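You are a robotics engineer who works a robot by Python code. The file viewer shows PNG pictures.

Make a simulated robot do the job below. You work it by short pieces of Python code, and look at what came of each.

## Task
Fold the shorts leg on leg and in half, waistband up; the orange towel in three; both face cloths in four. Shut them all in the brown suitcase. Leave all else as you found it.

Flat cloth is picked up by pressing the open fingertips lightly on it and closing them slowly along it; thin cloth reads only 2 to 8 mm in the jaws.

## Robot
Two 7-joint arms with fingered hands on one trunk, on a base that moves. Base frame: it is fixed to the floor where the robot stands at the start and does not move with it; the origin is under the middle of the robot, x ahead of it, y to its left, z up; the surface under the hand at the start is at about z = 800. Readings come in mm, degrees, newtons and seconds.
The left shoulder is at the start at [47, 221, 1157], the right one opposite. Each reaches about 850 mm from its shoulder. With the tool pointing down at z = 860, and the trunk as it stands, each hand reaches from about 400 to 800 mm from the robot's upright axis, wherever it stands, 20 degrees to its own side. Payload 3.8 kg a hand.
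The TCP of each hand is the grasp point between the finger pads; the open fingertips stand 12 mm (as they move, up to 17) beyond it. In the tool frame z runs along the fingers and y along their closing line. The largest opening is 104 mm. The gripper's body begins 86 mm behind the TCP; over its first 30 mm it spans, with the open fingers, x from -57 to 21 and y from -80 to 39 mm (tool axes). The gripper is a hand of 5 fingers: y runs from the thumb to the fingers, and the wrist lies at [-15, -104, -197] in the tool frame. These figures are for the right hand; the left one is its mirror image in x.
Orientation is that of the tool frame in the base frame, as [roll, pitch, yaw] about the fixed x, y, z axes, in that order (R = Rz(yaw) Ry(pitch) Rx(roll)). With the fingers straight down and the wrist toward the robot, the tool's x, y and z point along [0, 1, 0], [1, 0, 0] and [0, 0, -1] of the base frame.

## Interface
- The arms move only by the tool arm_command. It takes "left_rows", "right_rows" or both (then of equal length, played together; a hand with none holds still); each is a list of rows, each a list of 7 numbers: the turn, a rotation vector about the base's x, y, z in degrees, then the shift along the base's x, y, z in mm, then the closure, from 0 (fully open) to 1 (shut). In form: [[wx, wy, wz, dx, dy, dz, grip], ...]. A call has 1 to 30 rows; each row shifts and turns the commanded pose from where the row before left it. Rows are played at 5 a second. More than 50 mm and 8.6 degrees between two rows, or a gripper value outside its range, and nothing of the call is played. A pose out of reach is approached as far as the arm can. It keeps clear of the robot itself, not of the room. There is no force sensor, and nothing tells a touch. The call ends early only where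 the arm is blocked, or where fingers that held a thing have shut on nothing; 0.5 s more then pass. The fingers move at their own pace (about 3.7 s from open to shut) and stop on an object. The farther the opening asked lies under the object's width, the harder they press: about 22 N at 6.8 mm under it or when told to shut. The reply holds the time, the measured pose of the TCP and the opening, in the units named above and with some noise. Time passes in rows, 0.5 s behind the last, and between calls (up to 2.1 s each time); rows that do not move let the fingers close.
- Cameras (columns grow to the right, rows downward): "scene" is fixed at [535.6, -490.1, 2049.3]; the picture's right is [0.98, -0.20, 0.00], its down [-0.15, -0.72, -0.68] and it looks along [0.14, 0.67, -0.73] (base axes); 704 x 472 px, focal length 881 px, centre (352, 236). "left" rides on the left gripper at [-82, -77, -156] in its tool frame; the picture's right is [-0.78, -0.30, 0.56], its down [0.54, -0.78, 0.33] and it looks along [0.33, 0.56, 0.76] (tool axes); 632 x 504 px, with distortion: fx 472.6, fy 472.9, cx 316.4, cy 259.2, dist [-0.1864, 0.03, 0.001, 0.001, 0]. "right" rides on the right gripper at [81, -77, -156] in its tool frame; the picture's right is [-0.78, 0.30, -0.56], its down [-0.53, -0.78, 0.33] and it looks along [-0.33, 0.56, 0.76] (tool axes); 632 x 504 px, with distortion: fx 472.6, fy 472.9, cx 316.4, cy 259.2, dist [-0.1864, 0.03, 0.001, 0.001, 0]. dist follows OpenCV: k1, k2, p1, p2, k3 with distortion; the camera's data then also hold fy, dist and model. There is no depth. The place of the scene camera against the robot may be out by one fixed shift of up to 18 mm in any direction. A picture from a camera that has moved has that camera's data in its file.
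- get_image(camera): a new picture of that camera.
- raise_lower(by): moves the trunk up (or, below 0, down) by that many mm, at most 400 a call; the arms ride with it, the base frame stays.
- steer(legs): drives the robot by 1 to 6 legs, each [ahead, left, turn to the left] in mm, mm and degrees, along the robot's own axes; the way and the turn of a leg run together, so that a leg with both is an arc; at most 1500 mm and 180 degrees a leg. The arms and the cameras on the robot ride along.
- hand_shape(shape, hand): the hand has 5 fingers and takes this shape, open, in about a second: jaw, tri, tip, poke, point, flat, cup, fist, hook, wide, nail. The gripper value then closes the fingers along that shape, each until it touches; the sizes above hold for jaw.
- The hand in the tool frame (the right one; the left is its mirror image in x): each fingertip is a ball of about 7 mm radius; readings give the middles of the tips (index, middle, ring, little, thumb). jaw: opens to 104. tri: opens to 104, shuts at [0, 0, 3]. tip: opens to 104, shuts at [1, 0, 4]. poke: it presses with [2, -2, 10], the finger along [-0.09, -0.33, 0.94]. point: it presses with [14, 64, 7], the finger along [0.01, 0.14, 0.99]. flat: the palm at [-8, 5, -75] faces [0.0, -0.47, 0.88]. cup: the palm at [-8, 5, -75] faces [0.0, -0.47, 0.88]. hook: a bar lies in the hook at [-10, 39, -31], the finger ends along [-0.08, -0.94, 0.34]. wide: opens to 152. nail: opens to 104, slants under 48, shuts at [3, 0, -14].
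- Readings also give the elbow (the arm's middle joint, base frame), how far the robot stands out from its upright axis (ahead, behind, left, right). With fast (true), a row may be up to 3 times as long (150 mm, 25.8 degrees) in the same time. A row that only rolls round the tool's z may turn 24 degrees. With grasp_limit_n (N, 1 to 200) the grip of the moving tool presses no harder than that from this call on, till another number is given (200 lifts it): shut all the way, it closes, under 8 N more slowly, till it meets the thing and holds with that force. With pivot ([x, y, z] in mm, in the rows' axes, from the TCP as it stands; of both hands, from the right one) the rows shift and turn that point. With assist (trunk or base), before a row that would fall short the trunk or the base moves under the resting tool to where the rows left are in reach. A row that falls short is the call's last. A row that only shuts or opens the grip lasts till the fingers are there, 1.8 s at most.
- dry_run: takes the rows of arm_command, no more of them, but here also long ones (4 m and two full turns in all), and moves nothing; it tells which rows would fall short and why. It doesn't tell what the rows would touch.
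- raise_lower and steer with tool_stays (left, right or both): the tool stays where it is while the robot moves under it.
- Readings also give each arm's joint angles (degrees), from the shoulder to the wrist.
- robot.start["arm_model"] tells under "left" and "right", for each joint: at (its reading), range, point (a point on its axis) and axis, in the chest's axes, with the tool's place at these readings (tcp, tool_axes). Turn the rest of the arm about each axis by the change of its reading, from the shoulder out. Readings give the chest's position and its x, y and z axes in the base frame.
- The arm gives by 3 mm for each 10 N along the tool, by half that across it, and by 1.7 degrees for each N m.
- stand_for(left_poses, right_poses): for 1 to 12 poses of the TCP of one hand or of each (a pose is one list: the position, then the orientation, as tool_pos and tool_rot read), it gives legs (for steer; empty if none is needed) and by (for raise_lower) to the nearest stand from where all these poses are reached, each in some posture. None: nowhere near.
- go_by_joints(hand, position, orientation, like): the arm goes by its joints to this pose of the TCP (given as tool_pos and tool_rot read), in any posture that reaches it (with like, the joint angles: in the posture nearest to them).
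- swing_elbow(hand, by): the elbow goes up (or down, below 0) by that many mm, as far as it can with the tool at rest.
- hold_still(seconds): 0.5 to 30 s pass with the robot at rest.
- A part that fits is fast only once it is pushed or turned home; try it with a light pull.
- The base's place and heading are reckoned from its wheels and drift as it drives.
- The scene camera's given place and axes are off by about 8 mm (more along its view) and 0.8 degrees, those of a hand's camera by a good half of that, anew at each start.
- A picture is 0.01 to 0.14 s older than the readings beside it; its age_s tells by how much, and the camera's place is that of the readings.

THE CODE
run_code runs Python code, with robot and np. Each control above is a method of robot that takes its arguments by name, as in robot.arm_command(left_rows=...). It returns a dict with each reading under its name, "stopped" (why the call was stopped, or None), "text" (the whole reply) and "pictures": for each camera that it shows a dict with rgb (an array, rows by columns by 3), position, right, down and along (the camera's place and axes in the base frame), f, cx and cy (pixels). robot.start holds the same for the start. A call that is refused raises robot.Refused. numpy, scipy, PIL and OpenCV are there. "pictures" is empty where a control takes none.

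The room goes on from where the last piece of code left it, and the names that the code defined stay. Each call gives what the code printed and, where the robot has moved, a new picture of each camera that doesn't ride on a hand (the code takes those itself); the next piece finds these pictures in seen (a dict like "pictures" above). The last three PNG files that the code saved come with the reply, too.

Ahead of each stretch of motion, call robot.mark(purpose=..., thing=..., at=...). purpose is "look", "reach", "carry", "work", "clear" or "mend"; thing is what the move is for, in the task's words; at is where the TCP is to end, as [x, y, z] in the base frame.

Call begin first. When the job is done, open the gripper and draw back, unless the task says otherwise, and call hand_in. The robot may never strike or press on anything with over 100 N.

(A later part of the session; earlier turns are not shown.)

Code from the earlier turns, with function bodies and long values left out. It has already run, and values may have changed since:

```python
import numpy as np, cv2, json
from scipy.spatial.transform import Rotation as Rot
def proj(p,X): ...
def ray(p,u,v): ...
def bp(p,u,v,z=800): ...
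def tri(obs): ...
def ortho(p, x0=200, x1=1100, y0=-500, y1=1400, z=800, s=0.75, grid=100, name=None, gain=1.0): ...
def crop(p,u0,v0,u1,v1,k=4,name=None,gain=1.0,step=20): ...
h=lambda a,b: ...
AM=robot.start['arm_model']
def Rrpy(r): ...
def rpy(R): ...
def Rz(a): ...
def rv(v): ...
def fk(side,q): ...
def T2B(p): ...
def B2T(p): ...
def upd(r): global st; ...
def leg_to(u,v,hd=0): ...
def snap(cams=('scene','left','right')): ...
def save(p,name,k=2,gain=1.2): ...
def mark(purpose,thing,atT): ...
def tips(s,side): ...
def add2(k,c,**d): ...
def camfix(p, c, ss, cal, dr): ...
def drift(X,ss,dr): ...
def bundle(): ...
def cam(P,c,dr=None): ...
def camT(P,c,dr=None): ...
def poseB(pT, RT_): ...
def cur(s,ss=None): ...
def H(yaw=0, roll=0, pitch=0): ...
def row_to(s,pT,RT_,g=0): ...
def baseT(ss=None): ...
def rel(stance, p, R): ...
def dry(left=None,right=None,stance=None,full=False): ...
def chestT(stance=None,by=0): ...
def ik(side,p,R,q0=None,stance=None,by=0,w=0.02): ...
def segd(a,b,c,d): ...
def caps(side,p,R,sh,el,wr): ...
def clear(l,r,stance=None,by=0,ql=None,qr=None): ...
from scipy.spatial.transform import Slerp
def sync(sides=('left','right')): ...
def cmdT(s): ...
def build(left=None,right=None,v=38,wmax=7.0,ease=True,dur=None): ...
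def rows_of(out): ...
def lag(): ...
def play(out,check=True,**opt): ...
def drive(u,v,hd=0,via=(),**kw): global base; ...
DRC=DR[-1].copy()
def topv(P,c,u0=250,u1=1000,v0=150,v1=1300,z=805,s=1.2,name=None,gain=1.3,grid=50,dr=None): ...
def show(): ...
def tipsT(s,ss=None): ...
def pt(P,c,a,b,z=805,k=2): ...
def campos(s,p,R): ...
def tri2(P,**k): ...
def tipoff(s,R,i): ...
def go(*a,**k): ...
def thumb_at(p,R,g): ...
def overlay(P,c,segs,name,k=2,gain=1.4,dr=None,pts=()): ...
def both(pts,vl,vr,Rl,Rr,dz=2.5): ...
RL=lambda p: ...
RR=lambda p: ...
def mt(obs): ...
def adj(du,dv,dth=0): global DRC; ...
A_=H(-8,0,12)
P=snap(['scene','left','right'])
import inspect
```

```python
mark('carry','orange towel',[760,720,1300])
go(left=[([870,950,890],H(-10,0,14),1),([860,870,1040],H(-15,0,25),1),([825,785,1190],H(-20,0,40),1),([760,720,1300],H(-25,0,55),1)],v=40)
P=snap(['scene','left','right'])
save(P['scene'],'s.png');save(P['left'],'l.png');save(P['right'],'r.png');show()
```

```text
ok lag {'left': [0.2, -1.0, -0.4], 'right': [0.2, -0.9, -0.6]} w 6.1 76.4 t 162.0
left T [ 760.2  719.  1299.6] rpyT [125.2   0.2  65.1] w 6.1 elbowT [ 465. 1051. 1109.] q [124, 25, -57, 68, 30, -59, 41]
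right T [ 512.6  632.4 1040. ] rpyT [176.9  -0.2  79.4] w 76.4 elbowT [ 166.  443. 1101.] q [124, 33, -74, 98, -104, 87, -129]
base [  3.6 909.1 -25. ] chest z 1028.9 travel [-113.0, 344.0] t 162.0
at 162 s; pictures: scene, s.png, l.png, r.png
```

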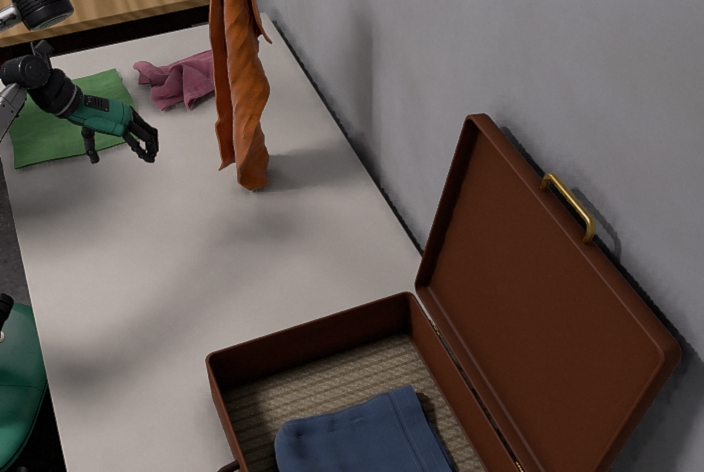

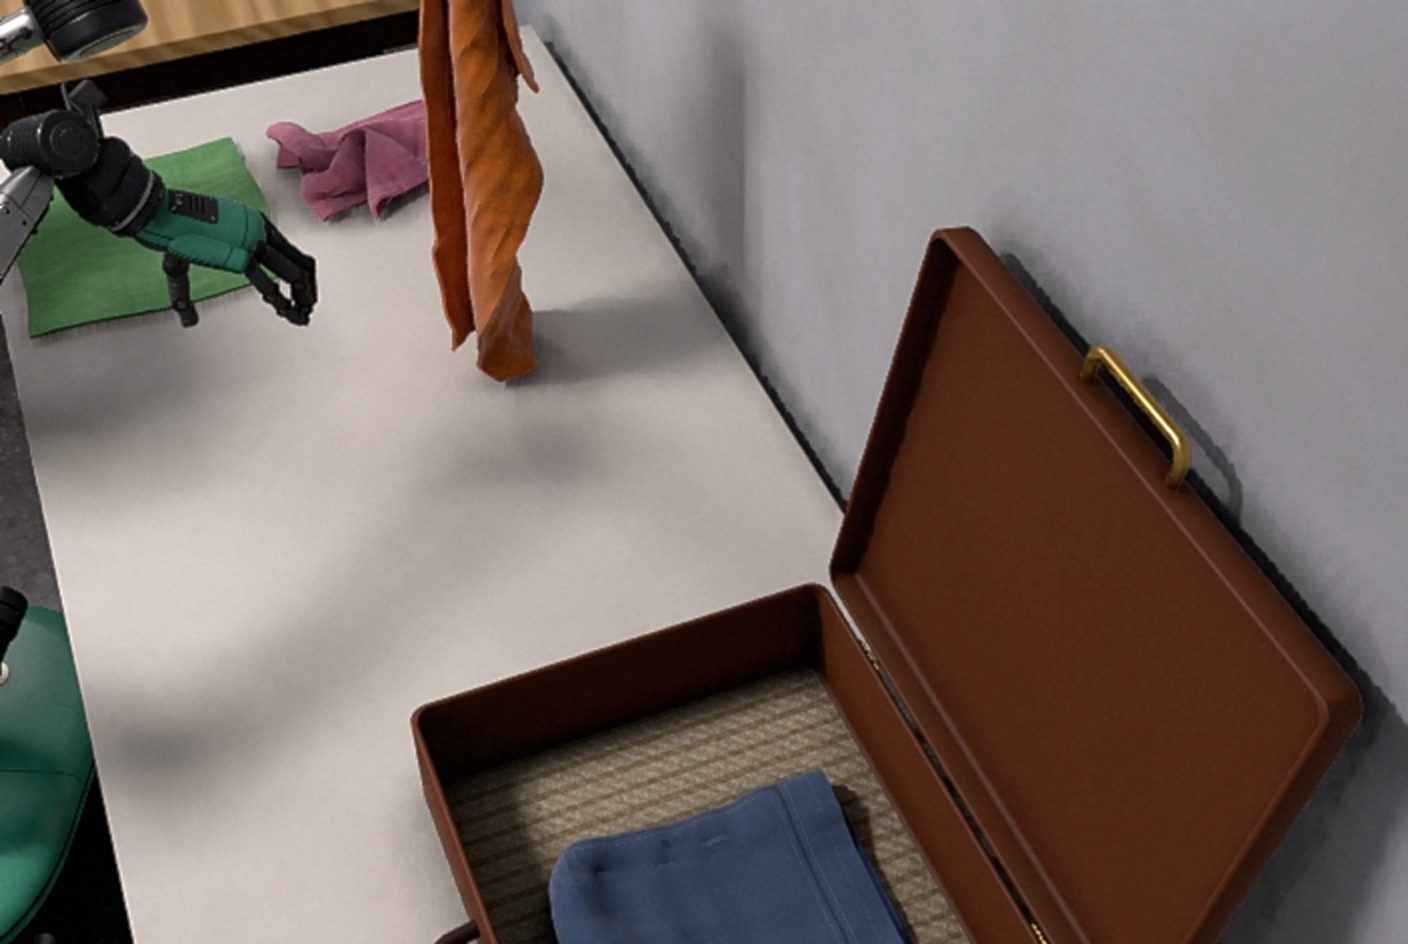

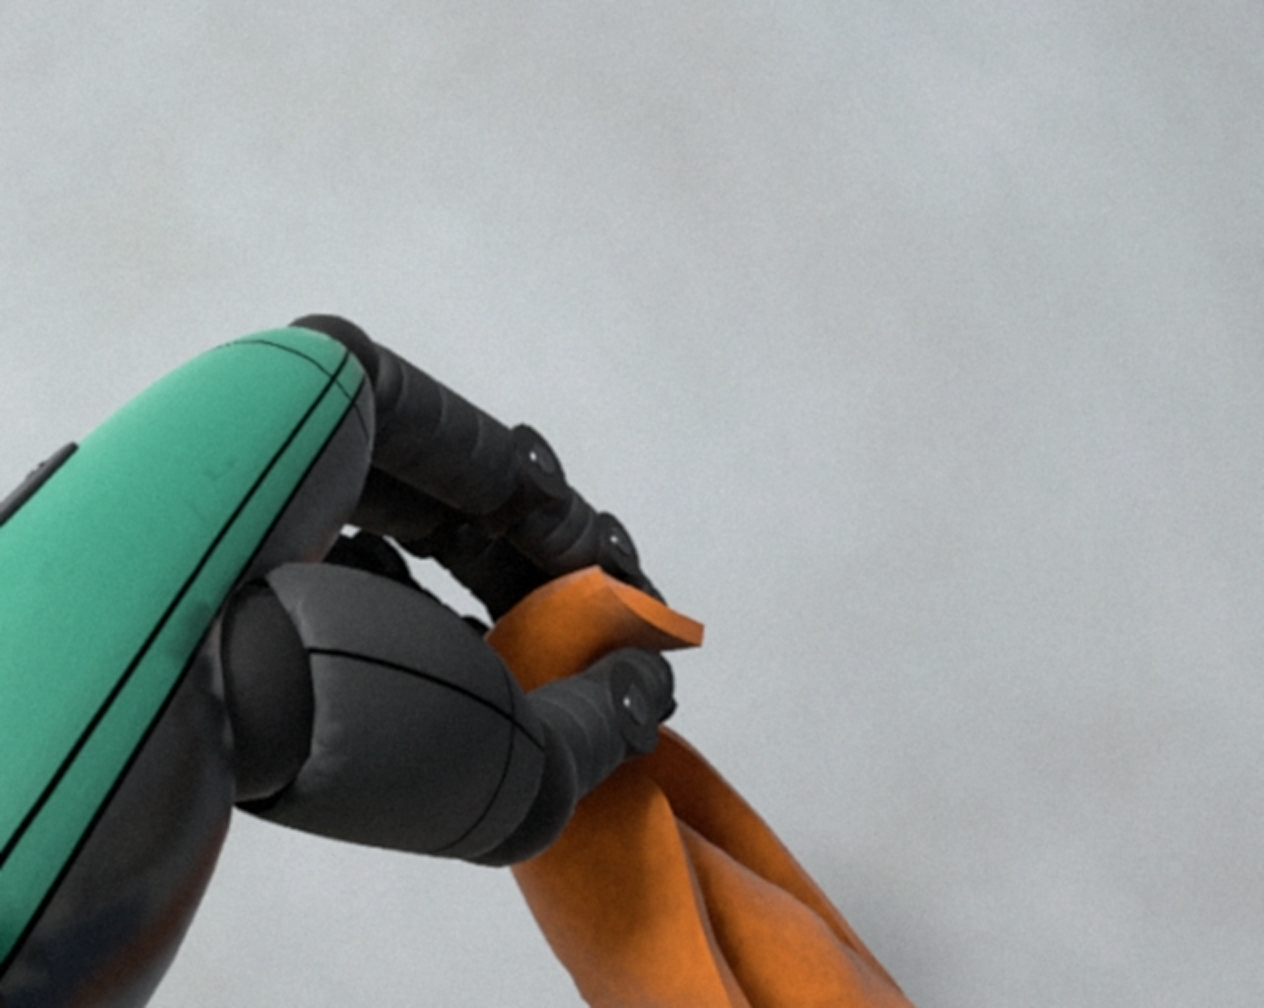

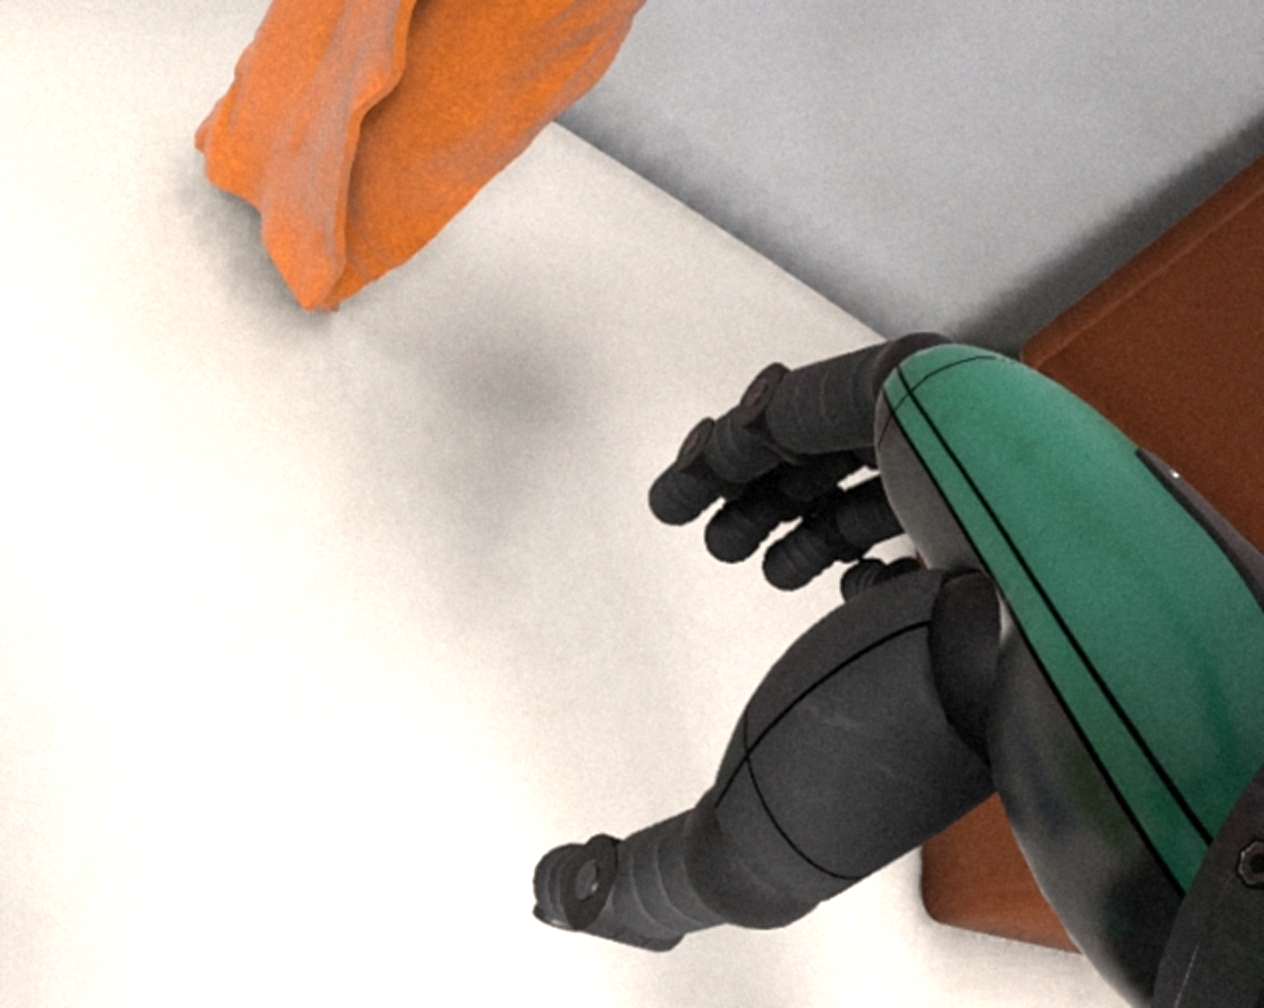

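```python
crop(P['scene'],190,0,300,200,6,'c.png',1.5)
def ray(P,c,a,b):
    cam=camT(P,c)
    p0=pt(P,c,a,b,800);p1=pt(P,c,a,b,1300)
    return np.array(p0),np.array(p1)
for nm,(a,b) in dict(B=(537,91),D=(455,350),C=(500,380)).items():
    print(nm,[np.round(pt(P,'scene',a,b,z)).tolist() for z in (800,850,900,1000,1050,1100)])
print(tri2(P,scene=(455,350),right=(318,308)))
print(tri2(P,scene=(455,350),right=(200,145)))
print(tri2(P,scene=(500,380),right=(318,308)))
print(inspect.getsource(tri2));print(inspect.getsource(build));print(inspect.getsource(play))
```

```text
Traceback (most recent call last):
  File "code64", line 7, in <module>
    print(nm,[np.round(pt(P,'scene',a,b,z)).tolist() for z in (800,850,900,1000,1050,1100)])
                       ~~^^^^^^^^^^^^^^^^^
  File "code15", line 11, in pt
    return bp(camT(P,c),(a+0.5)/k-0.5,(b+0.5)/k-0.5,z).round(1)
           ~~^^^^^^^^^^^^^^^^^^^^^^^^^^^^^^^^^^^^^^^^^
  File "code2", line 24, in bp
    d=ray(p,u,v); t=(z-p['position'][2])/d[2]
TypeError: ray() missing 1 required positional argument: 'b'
at 162 s; pictures: c.png
```

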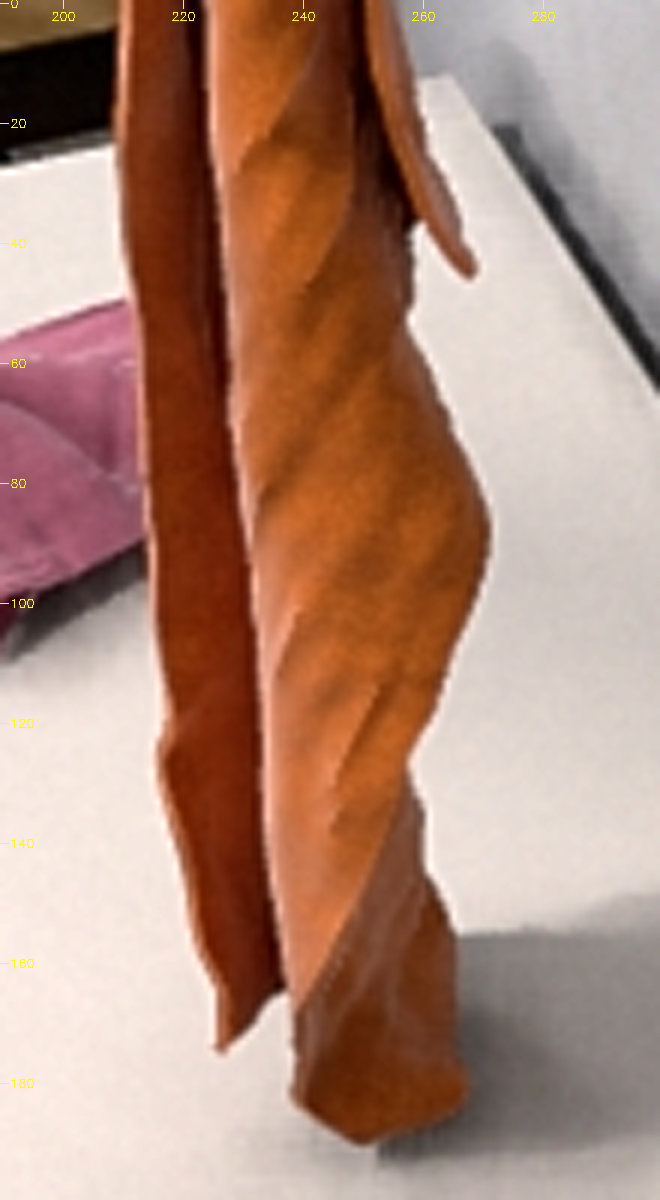

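```python
import linecache
exec(''.join(linecache.getlines('code2')[15:22]))
for nm,(a,b) in dict(B=(537,91),D=(455,350),C=(500,380)).items():
    print(nm,[np.round(pt(P,'scene',a,b,z)).tolist() for z in (800,850,900,1000,1050,1100)])
print(tri2(P,scene=(455,350),right=(318,308)))
print(tri2(P,scene=(455,350),right=(200,145)))
print(tri2(P,scene=(500,380),right=(318,308)))
print(tri2(P,scene=(500,380),right=(335,308)))
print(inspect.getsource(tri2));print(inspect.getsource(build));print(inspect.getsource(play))
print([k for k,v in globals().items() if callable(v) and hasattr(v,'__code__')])
```

```text
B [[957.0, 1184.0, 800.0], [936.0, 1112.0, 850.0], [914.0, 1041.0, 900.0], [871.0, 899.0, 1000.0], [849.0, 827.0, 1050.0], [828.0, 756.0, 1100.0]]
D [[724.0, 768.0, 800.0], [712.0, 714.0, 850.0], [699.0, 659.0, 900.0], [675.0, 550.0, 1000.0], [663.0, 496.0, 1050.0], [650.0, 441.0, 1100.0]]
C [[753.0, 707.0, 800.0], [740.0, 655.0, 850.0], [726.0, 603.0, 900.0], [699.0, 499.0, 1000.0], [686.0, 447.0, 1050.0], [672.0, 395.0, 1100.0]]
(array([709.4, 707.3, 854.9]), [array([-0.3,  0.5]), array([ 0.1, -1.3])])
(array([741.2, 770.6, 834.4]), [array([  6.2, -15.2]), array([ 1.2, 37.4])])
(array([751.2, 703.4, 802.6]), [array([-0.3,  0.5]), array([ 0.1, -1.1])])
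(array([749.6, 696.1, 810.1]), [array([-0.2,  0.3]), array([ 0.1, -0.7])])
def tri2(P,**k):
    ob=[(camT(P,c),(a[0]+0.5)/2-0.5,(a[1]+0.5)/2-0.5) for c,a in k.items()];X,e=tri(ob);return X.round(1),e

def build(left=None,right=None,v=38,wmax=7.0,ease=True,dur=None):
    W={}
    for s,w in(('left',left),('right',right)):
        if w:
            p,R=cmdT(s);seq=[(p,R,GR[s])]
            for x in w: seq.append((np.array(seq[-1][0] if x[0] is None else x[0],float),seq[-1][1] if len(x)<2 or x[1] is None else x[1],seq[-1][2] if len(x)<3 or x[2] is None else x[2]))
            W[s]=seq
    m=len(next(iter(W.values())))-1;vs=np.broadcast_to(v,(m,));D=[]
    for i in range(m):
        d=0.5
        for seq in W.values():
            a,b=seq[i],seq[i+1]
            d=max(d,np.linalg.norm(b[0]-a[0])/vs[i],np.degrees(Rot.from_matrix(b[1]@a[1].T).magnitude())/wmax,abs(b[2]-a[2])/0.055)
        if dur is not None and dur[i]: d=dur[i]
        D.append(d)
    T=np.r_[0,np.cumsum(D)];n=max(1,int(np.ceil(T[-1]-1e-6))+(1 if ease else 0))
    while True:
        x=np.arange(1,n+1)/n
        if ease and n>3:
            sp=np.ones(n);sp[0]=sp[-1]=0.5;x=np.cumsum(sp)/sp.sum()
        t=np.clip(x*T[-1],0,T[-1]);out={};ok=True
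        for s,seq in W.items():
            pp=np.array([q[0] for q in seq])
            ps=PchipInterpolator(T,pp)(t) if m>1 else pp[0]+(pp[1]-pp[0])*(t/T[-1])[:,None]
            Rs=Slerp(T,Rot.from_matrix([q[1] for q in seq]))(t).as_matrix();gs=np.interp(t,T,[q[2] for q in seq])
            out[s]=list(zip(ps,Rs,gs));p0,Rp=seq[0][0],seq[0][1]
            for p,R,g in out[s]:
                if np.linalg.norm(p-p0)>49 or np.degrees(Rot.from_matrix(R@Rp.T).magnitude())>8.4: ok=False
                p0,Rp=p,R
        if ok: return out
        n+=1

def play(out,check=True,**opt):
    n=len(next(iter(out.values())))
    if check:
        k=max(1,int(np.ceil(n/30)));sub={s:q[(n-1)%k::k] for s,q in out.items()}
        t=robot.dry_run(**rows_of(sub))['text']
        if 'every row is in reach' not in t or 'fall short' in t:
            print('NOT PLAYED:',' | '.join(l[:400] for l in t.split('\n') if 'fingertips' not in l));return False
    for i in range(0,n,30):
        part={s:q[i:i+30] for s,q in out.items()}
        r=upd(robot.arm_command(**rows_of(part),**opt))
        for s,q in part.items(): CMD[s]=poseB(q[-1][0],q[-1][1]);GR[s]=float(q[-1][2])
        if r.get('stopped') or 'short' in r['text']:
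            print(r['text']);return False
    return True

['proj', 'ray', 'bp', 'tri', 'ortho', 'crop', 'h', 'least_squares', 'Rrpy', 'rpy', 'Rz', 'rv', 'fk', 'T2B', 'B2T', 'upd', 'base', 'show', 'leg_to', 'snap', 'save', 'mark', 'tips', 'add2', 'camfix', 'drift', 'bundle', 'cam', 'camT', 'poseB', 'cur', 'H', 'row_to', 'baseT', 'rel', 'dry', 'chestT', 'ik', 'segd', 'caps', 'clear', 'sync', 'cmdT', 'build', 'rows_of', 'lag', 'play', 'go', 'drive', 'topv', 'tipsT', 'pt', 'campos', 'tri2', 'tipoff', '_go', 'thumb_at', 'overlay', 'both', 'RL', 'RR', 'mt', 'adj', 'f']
at 162 s; pictures: none, as the robot has not moved
```

```python
def HS(phi,e=0,roll=0,side='right'):
    # fingers along heading phi, e below horizontal; index on top (roll>0 turns about the fingers' axis)
    z=np.array([np.cos(np.radians(phi))*np.cos(np.radians(e)),np.sin(np.radians(phi))*np.cos(np.radians(e)),-np.sin(np.radians(e))])
    x=np.array([0,0,1.])-z*z[2];x/=np.linalg.norm(x)
    if side=='left': x=-x
    R=np.c_[x,np.cross(z,x),z]
    return R@rv([0,0,roll])
print(AM['right']['range'],AM['left']['range'])
Lw=[([680,735,1345],H(-45,0,55),1),([580,730,1350],H(-65,0,55),1)]
Rw=[([520,560,1100],Slerp([0,1],Rot.from_matrix([cmdT('right')[1],HS(55,0)]))(0.5).as_matrix(),0.4),([562,576,1150],HS(55,0),0.55)]
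print(dry(left=Lw,right=Rw))
clear(Lw[1][:2],Rw[1][:2])
for ph in (30,45,60,75,90):
    q,e,*_=ik('right',[660,715,1140],HS(ph,0));print(ph,q.round(),round(e,1))
```

```text
[[-66.0, 170.0], [-23.0, 147.0], [-147.0, 147.0], [2.0, 144.0], [-164.0, 164.0], [-115.0, 115.0], [-172.0, 172.0]] [[-66.0, 170.0], [-23.0, 147.0], [-147.0, 147.0], [2.0, 144.0], [-164.0, 164.0], [-115.0, 115.0], [-172.0, 172.0]]
every row is in reach
None gap 173 (5, 5) L err 0.0 [118.  32. -35.  86.  72. -62.  13.] el [ 471. 1092. 1089.] | R err 0.0 [  90.   51.  -48.  104. -104.   30.  -82.] el [ 87. 392. 976.]
30 [ 123.   23.  -90.   98. -162.   57.   -5.] 0.1
45 [  83.   11.  -41.   96. -158.   50.  -62.] 0.0
60 [  88.   18.  -45.   88. -124.   36.  -82.] 0.0
75 [  93.   17.  -47.   73.  -82.   37. -120.] 0.0
90 [  97.    6.  -37.   50.  -67.   57. -145.] 0.0
at 164 s; pictures: scene
```

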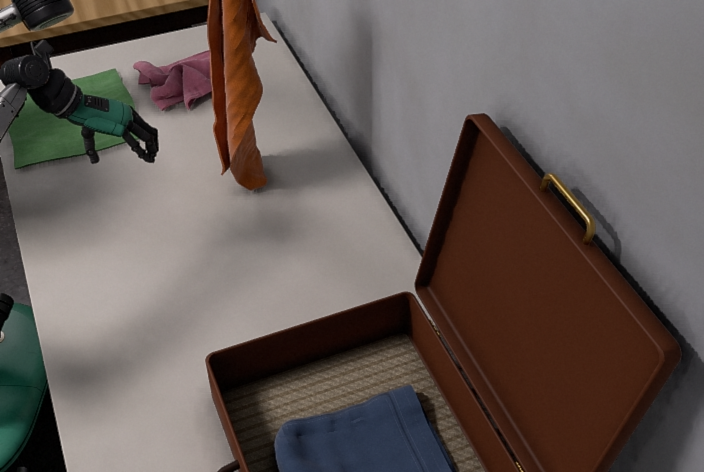

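```python
P=snap(['scene','left','right'])
crop(P['scene'],190,0,300,200,6,'c.png',1.5);save(P['right'],'r.png');save(P['left'],'l.png')
```

```text
at 166 s; pictures: c.png, r.png, l.png
```

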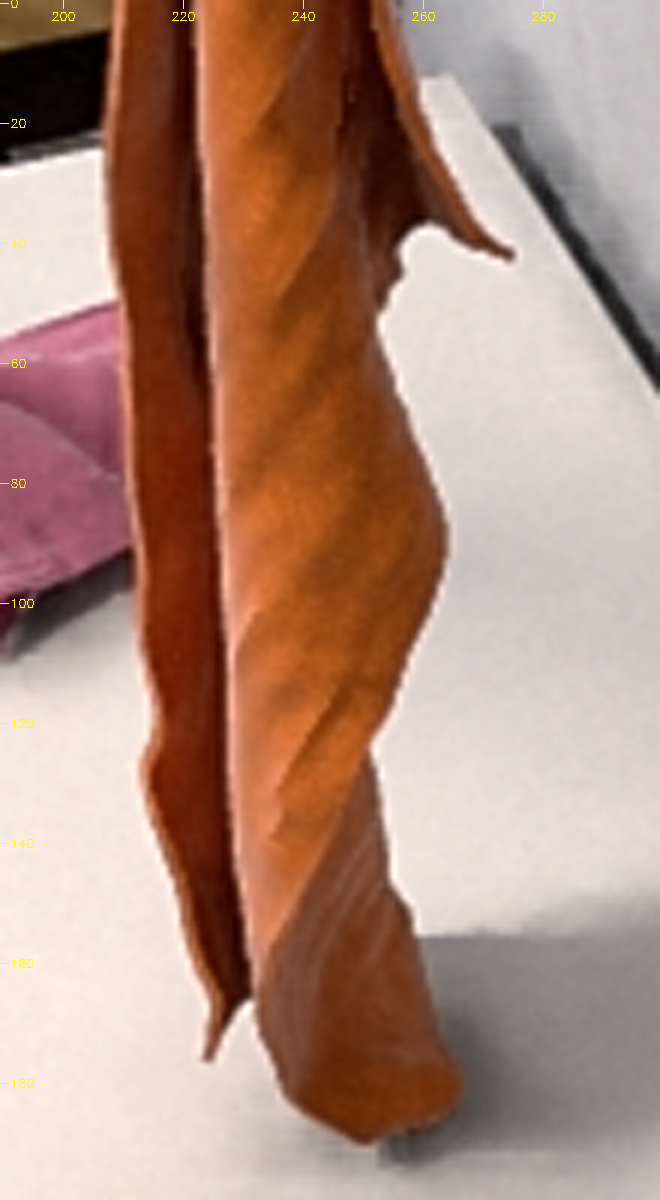

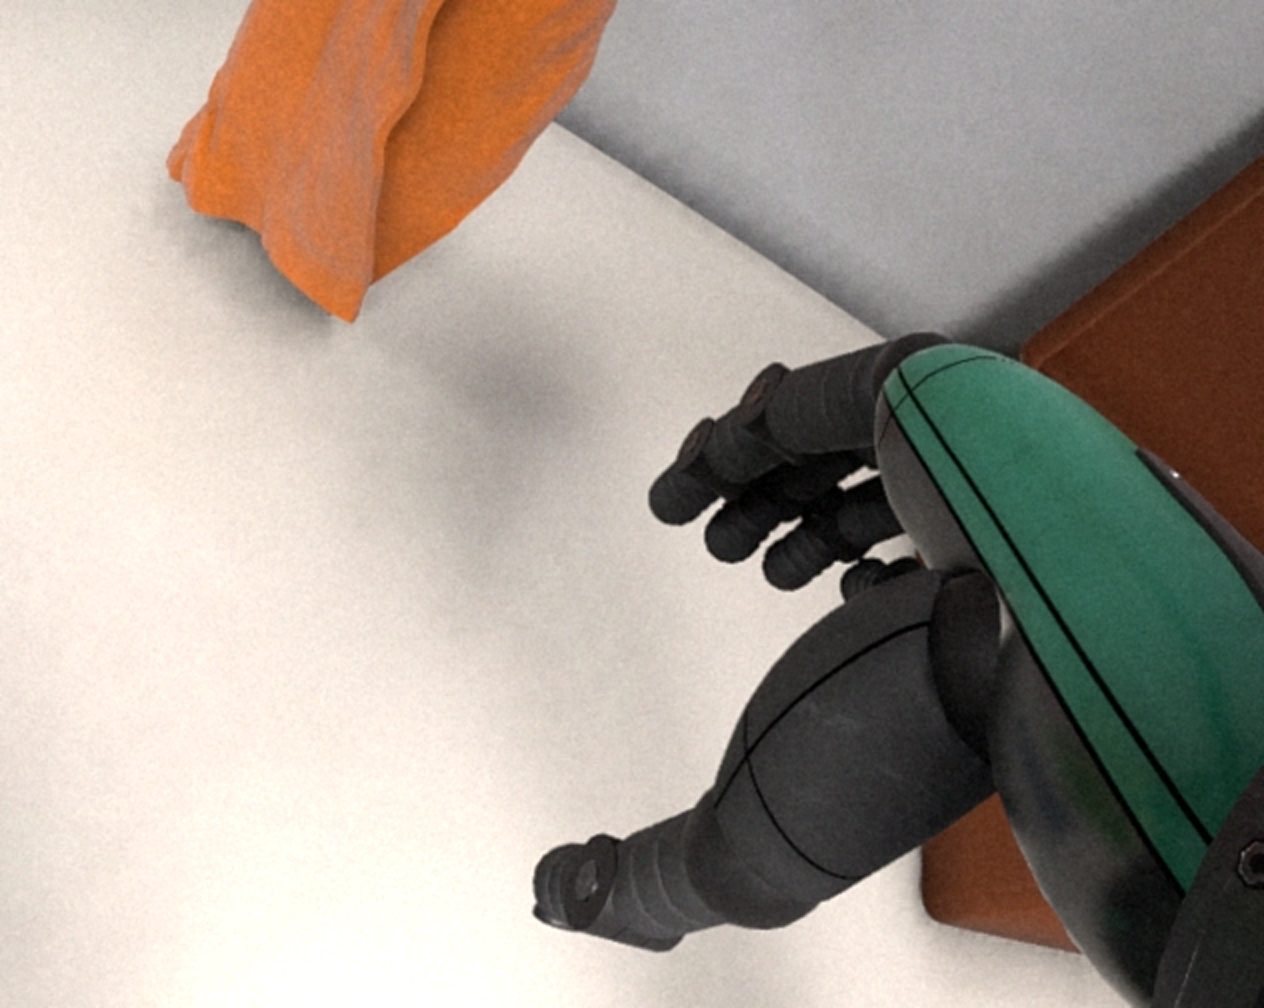

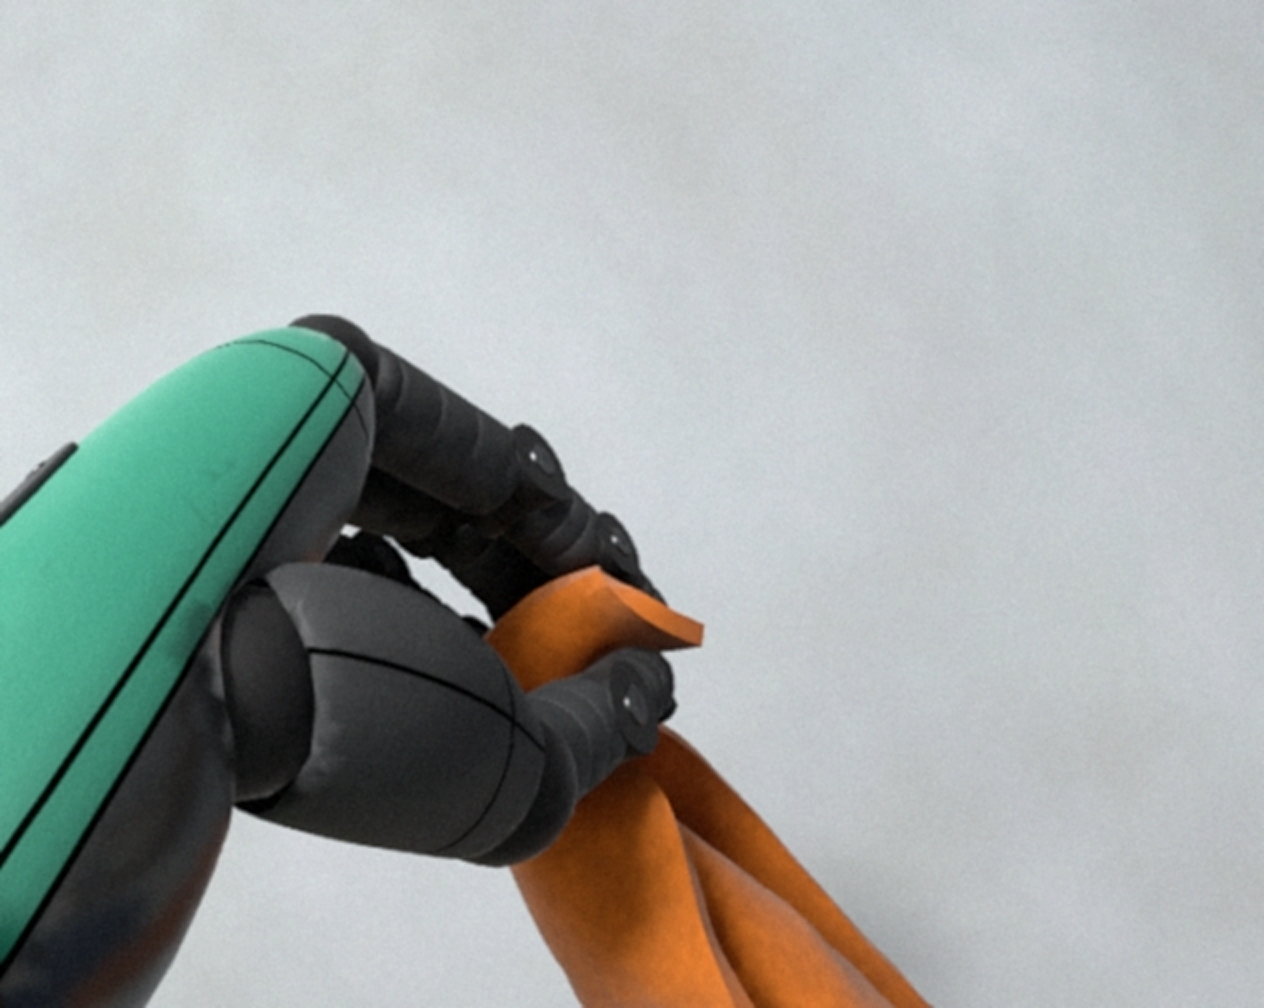

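```python
mark('reach','orange towel',[660,715,1130])
go(left=Lw,right=Rw,v=25)
```

```text
ok lag {'left': [0.9, 0.3, 0.0], 'right': [-0.1, -0.4, 0.3]} w 6.1 47.5 t 170.0
at 170 s; pictures: scene
```

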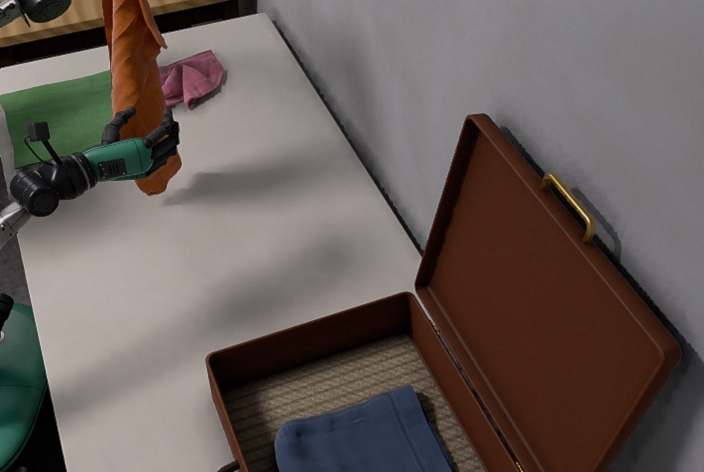

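```python
P=snap(['scene','right'])
crop(P['scene'],60,0,280,200,5,'c.png',1.5);save(P['right'],'r.png');show()
```

```text
left T [ 580.9  730.3 1350. ] rpyT [ 1.249e+02 -1.000e-01  2.490e+01] w 6.1 elbowT [ 467. 1106. 1097.] q [121, 35, -40, 85, 76, -59, 14]
right T [ 561.9  575.6 1150.3] rpyT [-39.7 -89.9 -85.6] w 47.5 elbowT [ 78. 387. 995.] q [96, 54, -56, 104, -102, 26, -80]
base [  3.6 909.1 -25. ] chest z 1028.4 travel [-113.0, 344.0] t 170.0
at 171 s; pictures: c.png, r.png
```

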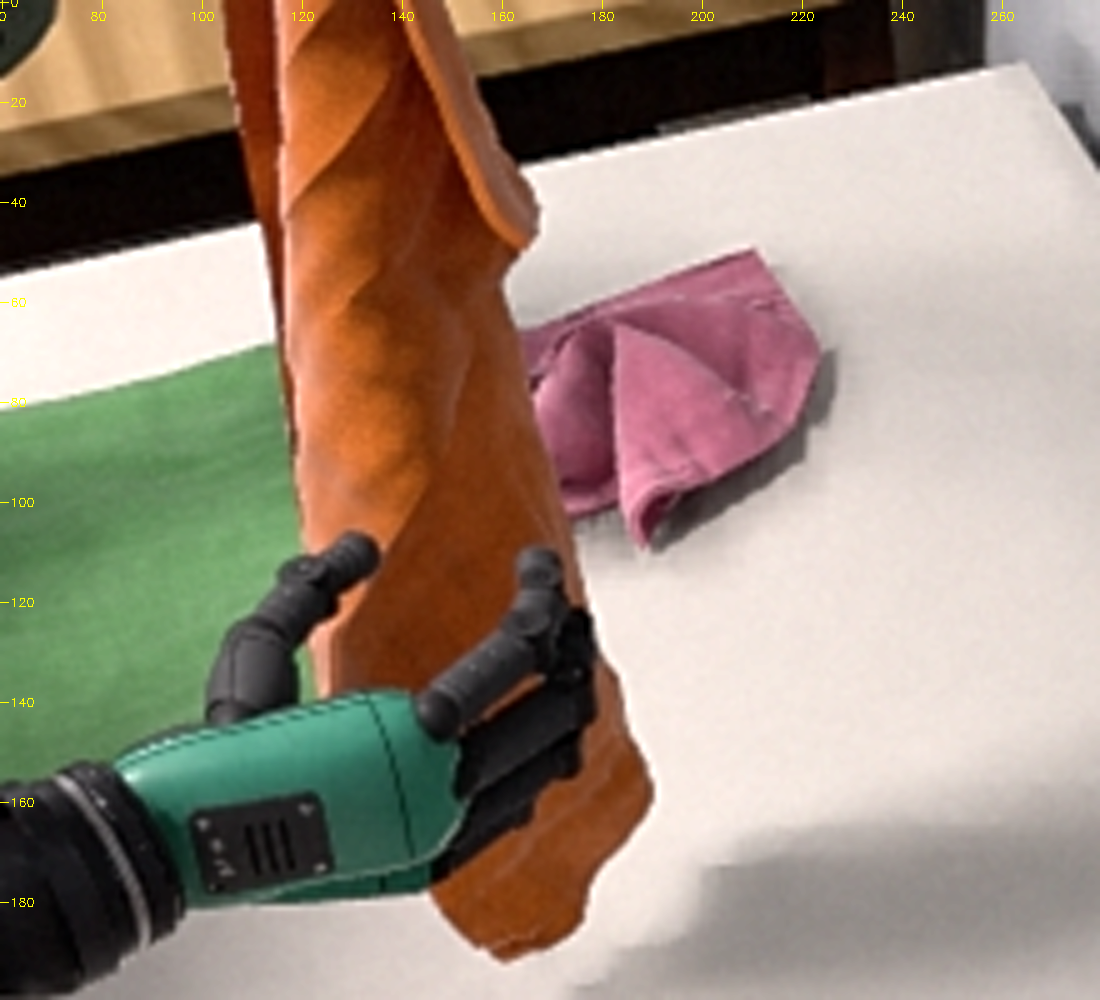

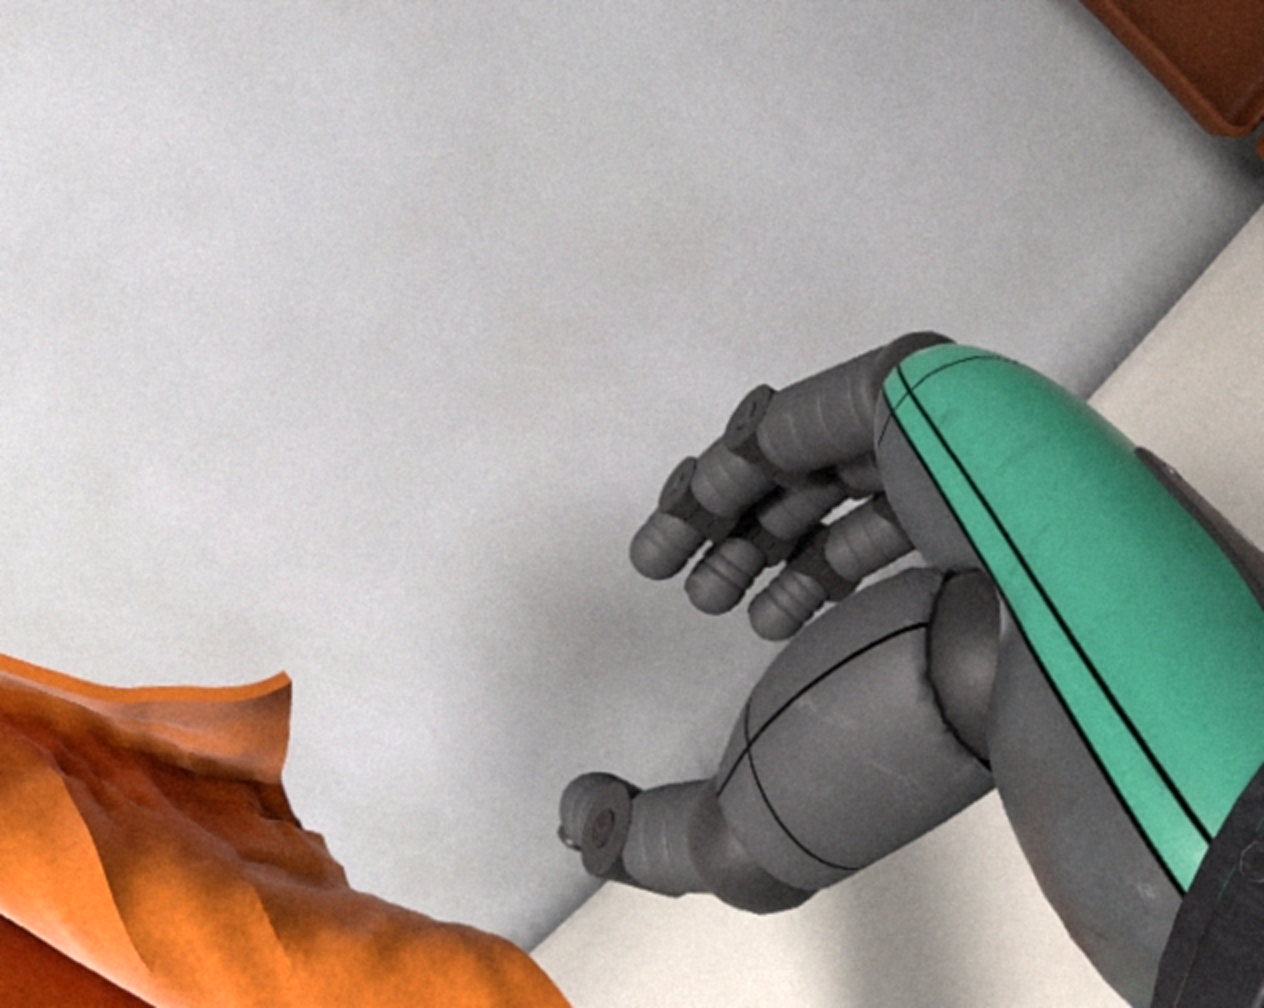

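```python
P0=P
P=snap(['scene','right'])
crop(P['scene'],120,0,190,70,14,'c.png',1.5);crop(P['right'],0,290,220,504,5,'r.png',1.0)
print(tri2(P0,scene=(329,98),right=(288,674)))
```

```text
(array([ 621.6,  667.7, 1199.9]), [array([0., 0.]), array([-0.1,  0. ])])
at 173 s; pictures: c.png, r.png
```

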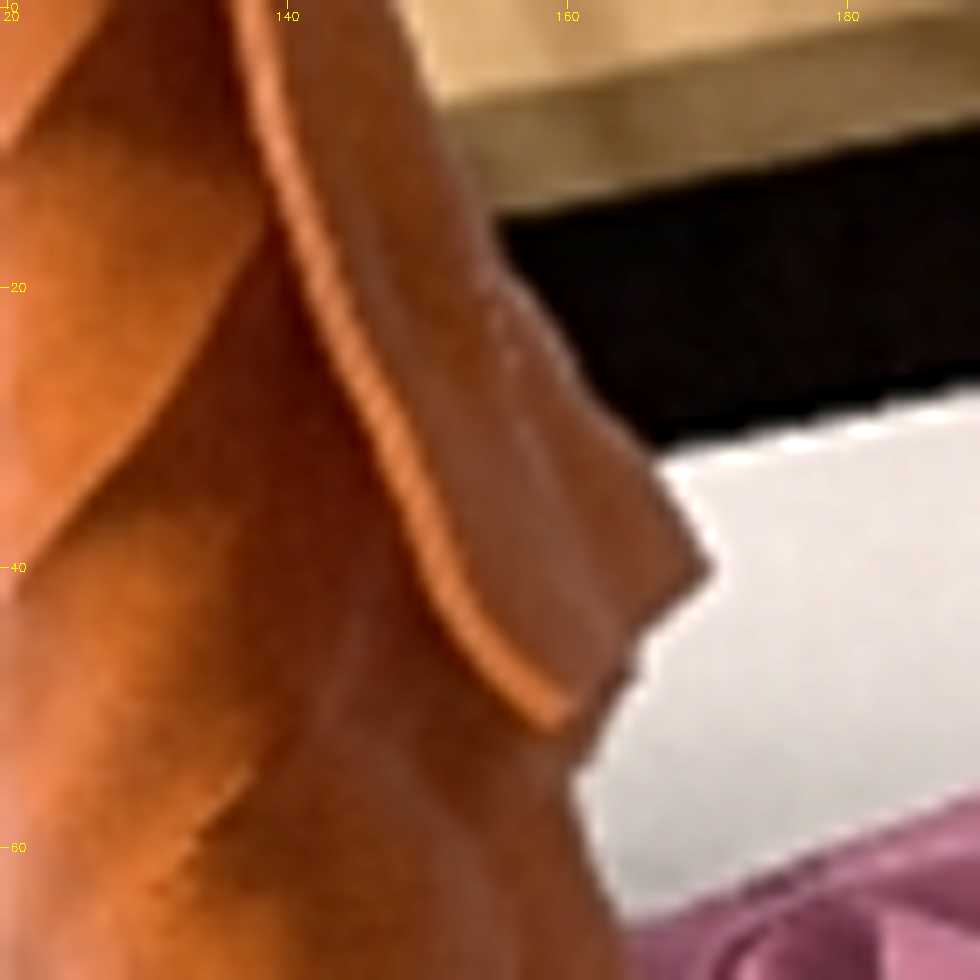

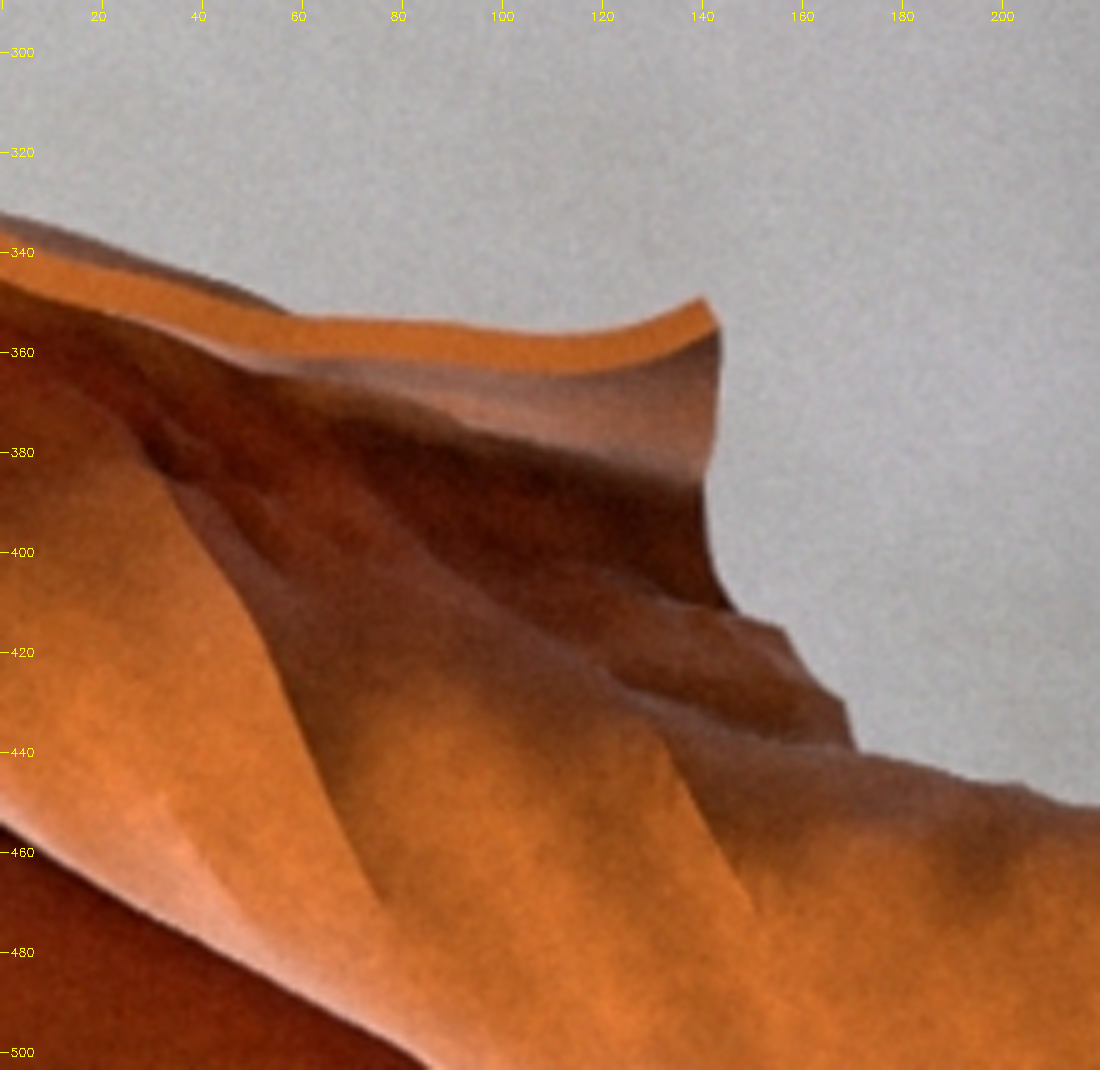

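```python
def match(P,c1,L1,c2,L2):
    a,b=camT(P,c1),camT(P,c2);L2=np.array(L2,float)
    dense=np.concatenate([np.linspace(L2[i],L2[i+1],25) for i in range(len(L2)-1)]);out=[]
    for p in L1:
        best=min(((np.abs(np.concatenate(e)).sum(),X,q) for q in dense for X,e in [tri([(a,*p),(b,*q)])]),key=lambda t:t[0])
        print(p,best[2].round(1),best[1].round(1),round(best[0],2));out.append(best[1])
    return np.array(out)
E1=match(P,'right',[(142,352),(115,360),(85,357),(50,356),(0,341)],'scene',[(159.5,50.5),(152,42),(147,30),(141,15),(137.5,0),(135,-12)])
E2=match(P,'scene',[(160,50),(165,45),(170.5,40)],'right',[(142,350),(143,358),(141,385),(142,400),(146,411),(156,416),(168,432)])
E3=match(P,'right',[(60,450),(130,470),(0,453),(85,503)],'scene',[(118,0),(117,40),(118,80)])
save(P['scene'],'s.png')
```

```text
(142, 352) [159.2  50.1] [ 613.6  671.3 1196.9] 0.0
(115, 360) [152.6  42.7] [ 606.3  679.7 1207.9] 0.6
(85, 357) [148.5  33.5] [ 603.2  685.5 1222.8] 0.6
(50, 356) [144.   22.5] [ 600.3  694.7 1239.1] 0.5
(0, 341) [138.8   5.6] [ 598.1  701.8 1266.7] 0.0
(160, 50) [155.2 415.6] [ 622.4  719.6 1164.5] 0.1
(165, 45) [151.  413.5] [ 634.2  731.8 1164. ] 0.0
(170.5, 40) [141.3 380.5] [ 642.5  717.1 1181.1] 0.1
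(60, 450) [117.   41.7] [ 551.8  698.  1212.5] 1.5
(130, 470) [117.6  65. ] [ 542.9  677.2 1182.2] 0.7
(0, 453) [117.8  10. ] [ 569.1  750.  1237.7] 0.7
(85, 503) [117.   41.7] [ 556.5  739.  1185.1] 1.4
at 173 s; pictures: s.png
```

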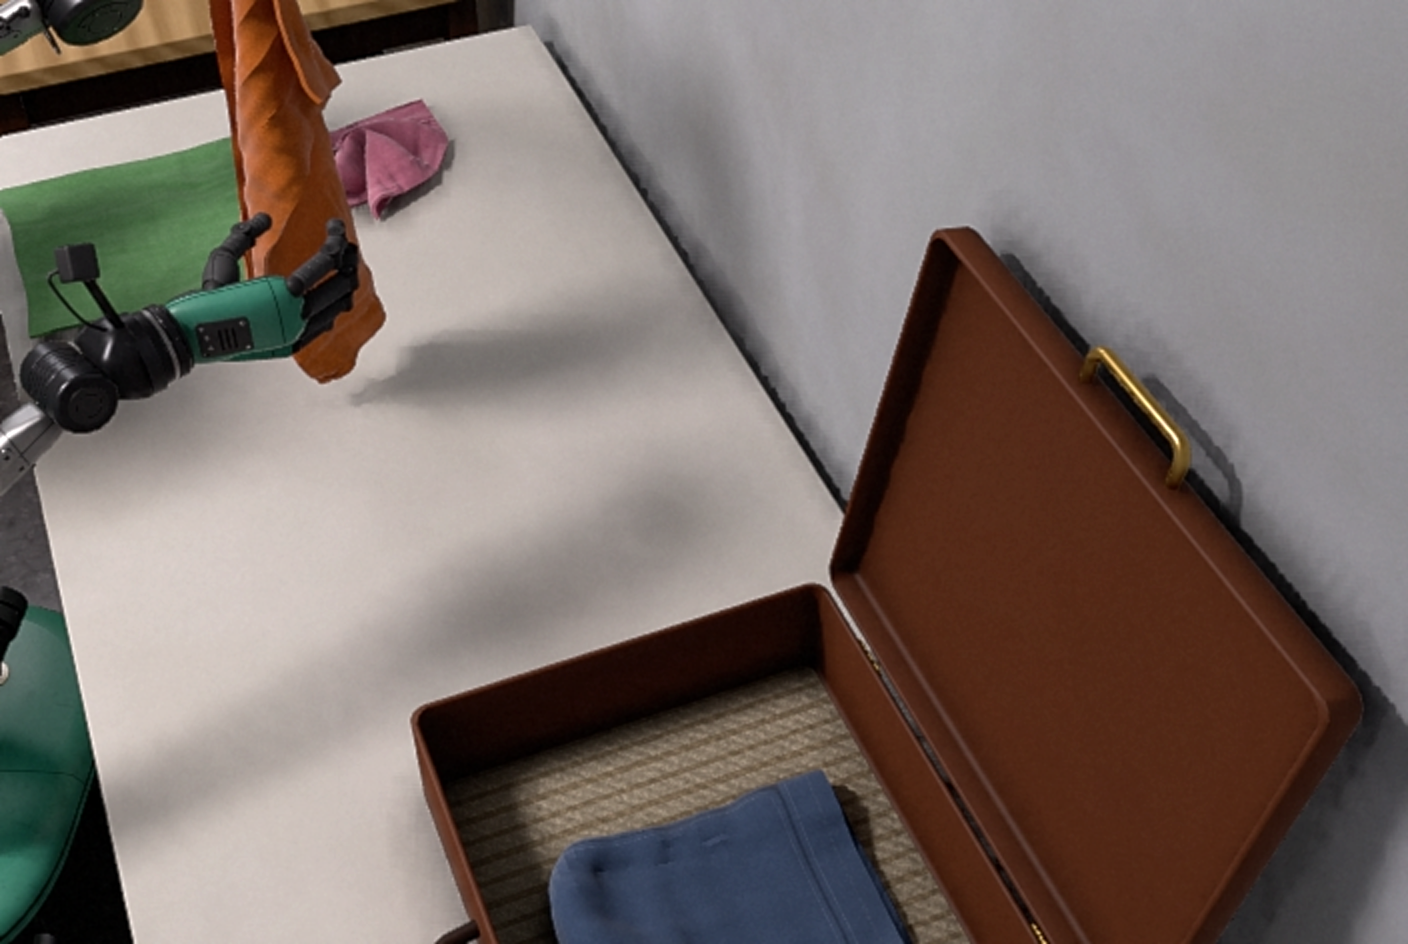

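```python
RB=HS(65,15,-18);print(RB.round(2))
GB=np.array([619.5,701,1211])
go(right=[(GB-RB[:,2]*48,RB,0.62)],v=30)
P=snap(['scene','right'])
def tipsp(p,R,g,side='right'):
    a=7+52*(1-g);sg=1 if side=='right' else -1
    return [np.array(p)+R@np.array(t) for t in ([6*sg,a,4],[-11*sg,a,4],[0,-a-1,3])]
crop(P['scene'],100,0,210,110,9,'c.png',1.5);save(P['right'],'r.png')
```

```text
[[-0.18  0.9   0.41]
 [ 0.35 -0.33  0.88]
 [ 0.92  0.3  -0.26]]
ok lag {'left': [0.9, 0.0, -0.2], 'right': [-0.6, 0.1, 0.3]} w 6.1 40.3 t 176.6
at 177 s; pictures: scene, c.png, r.png
```

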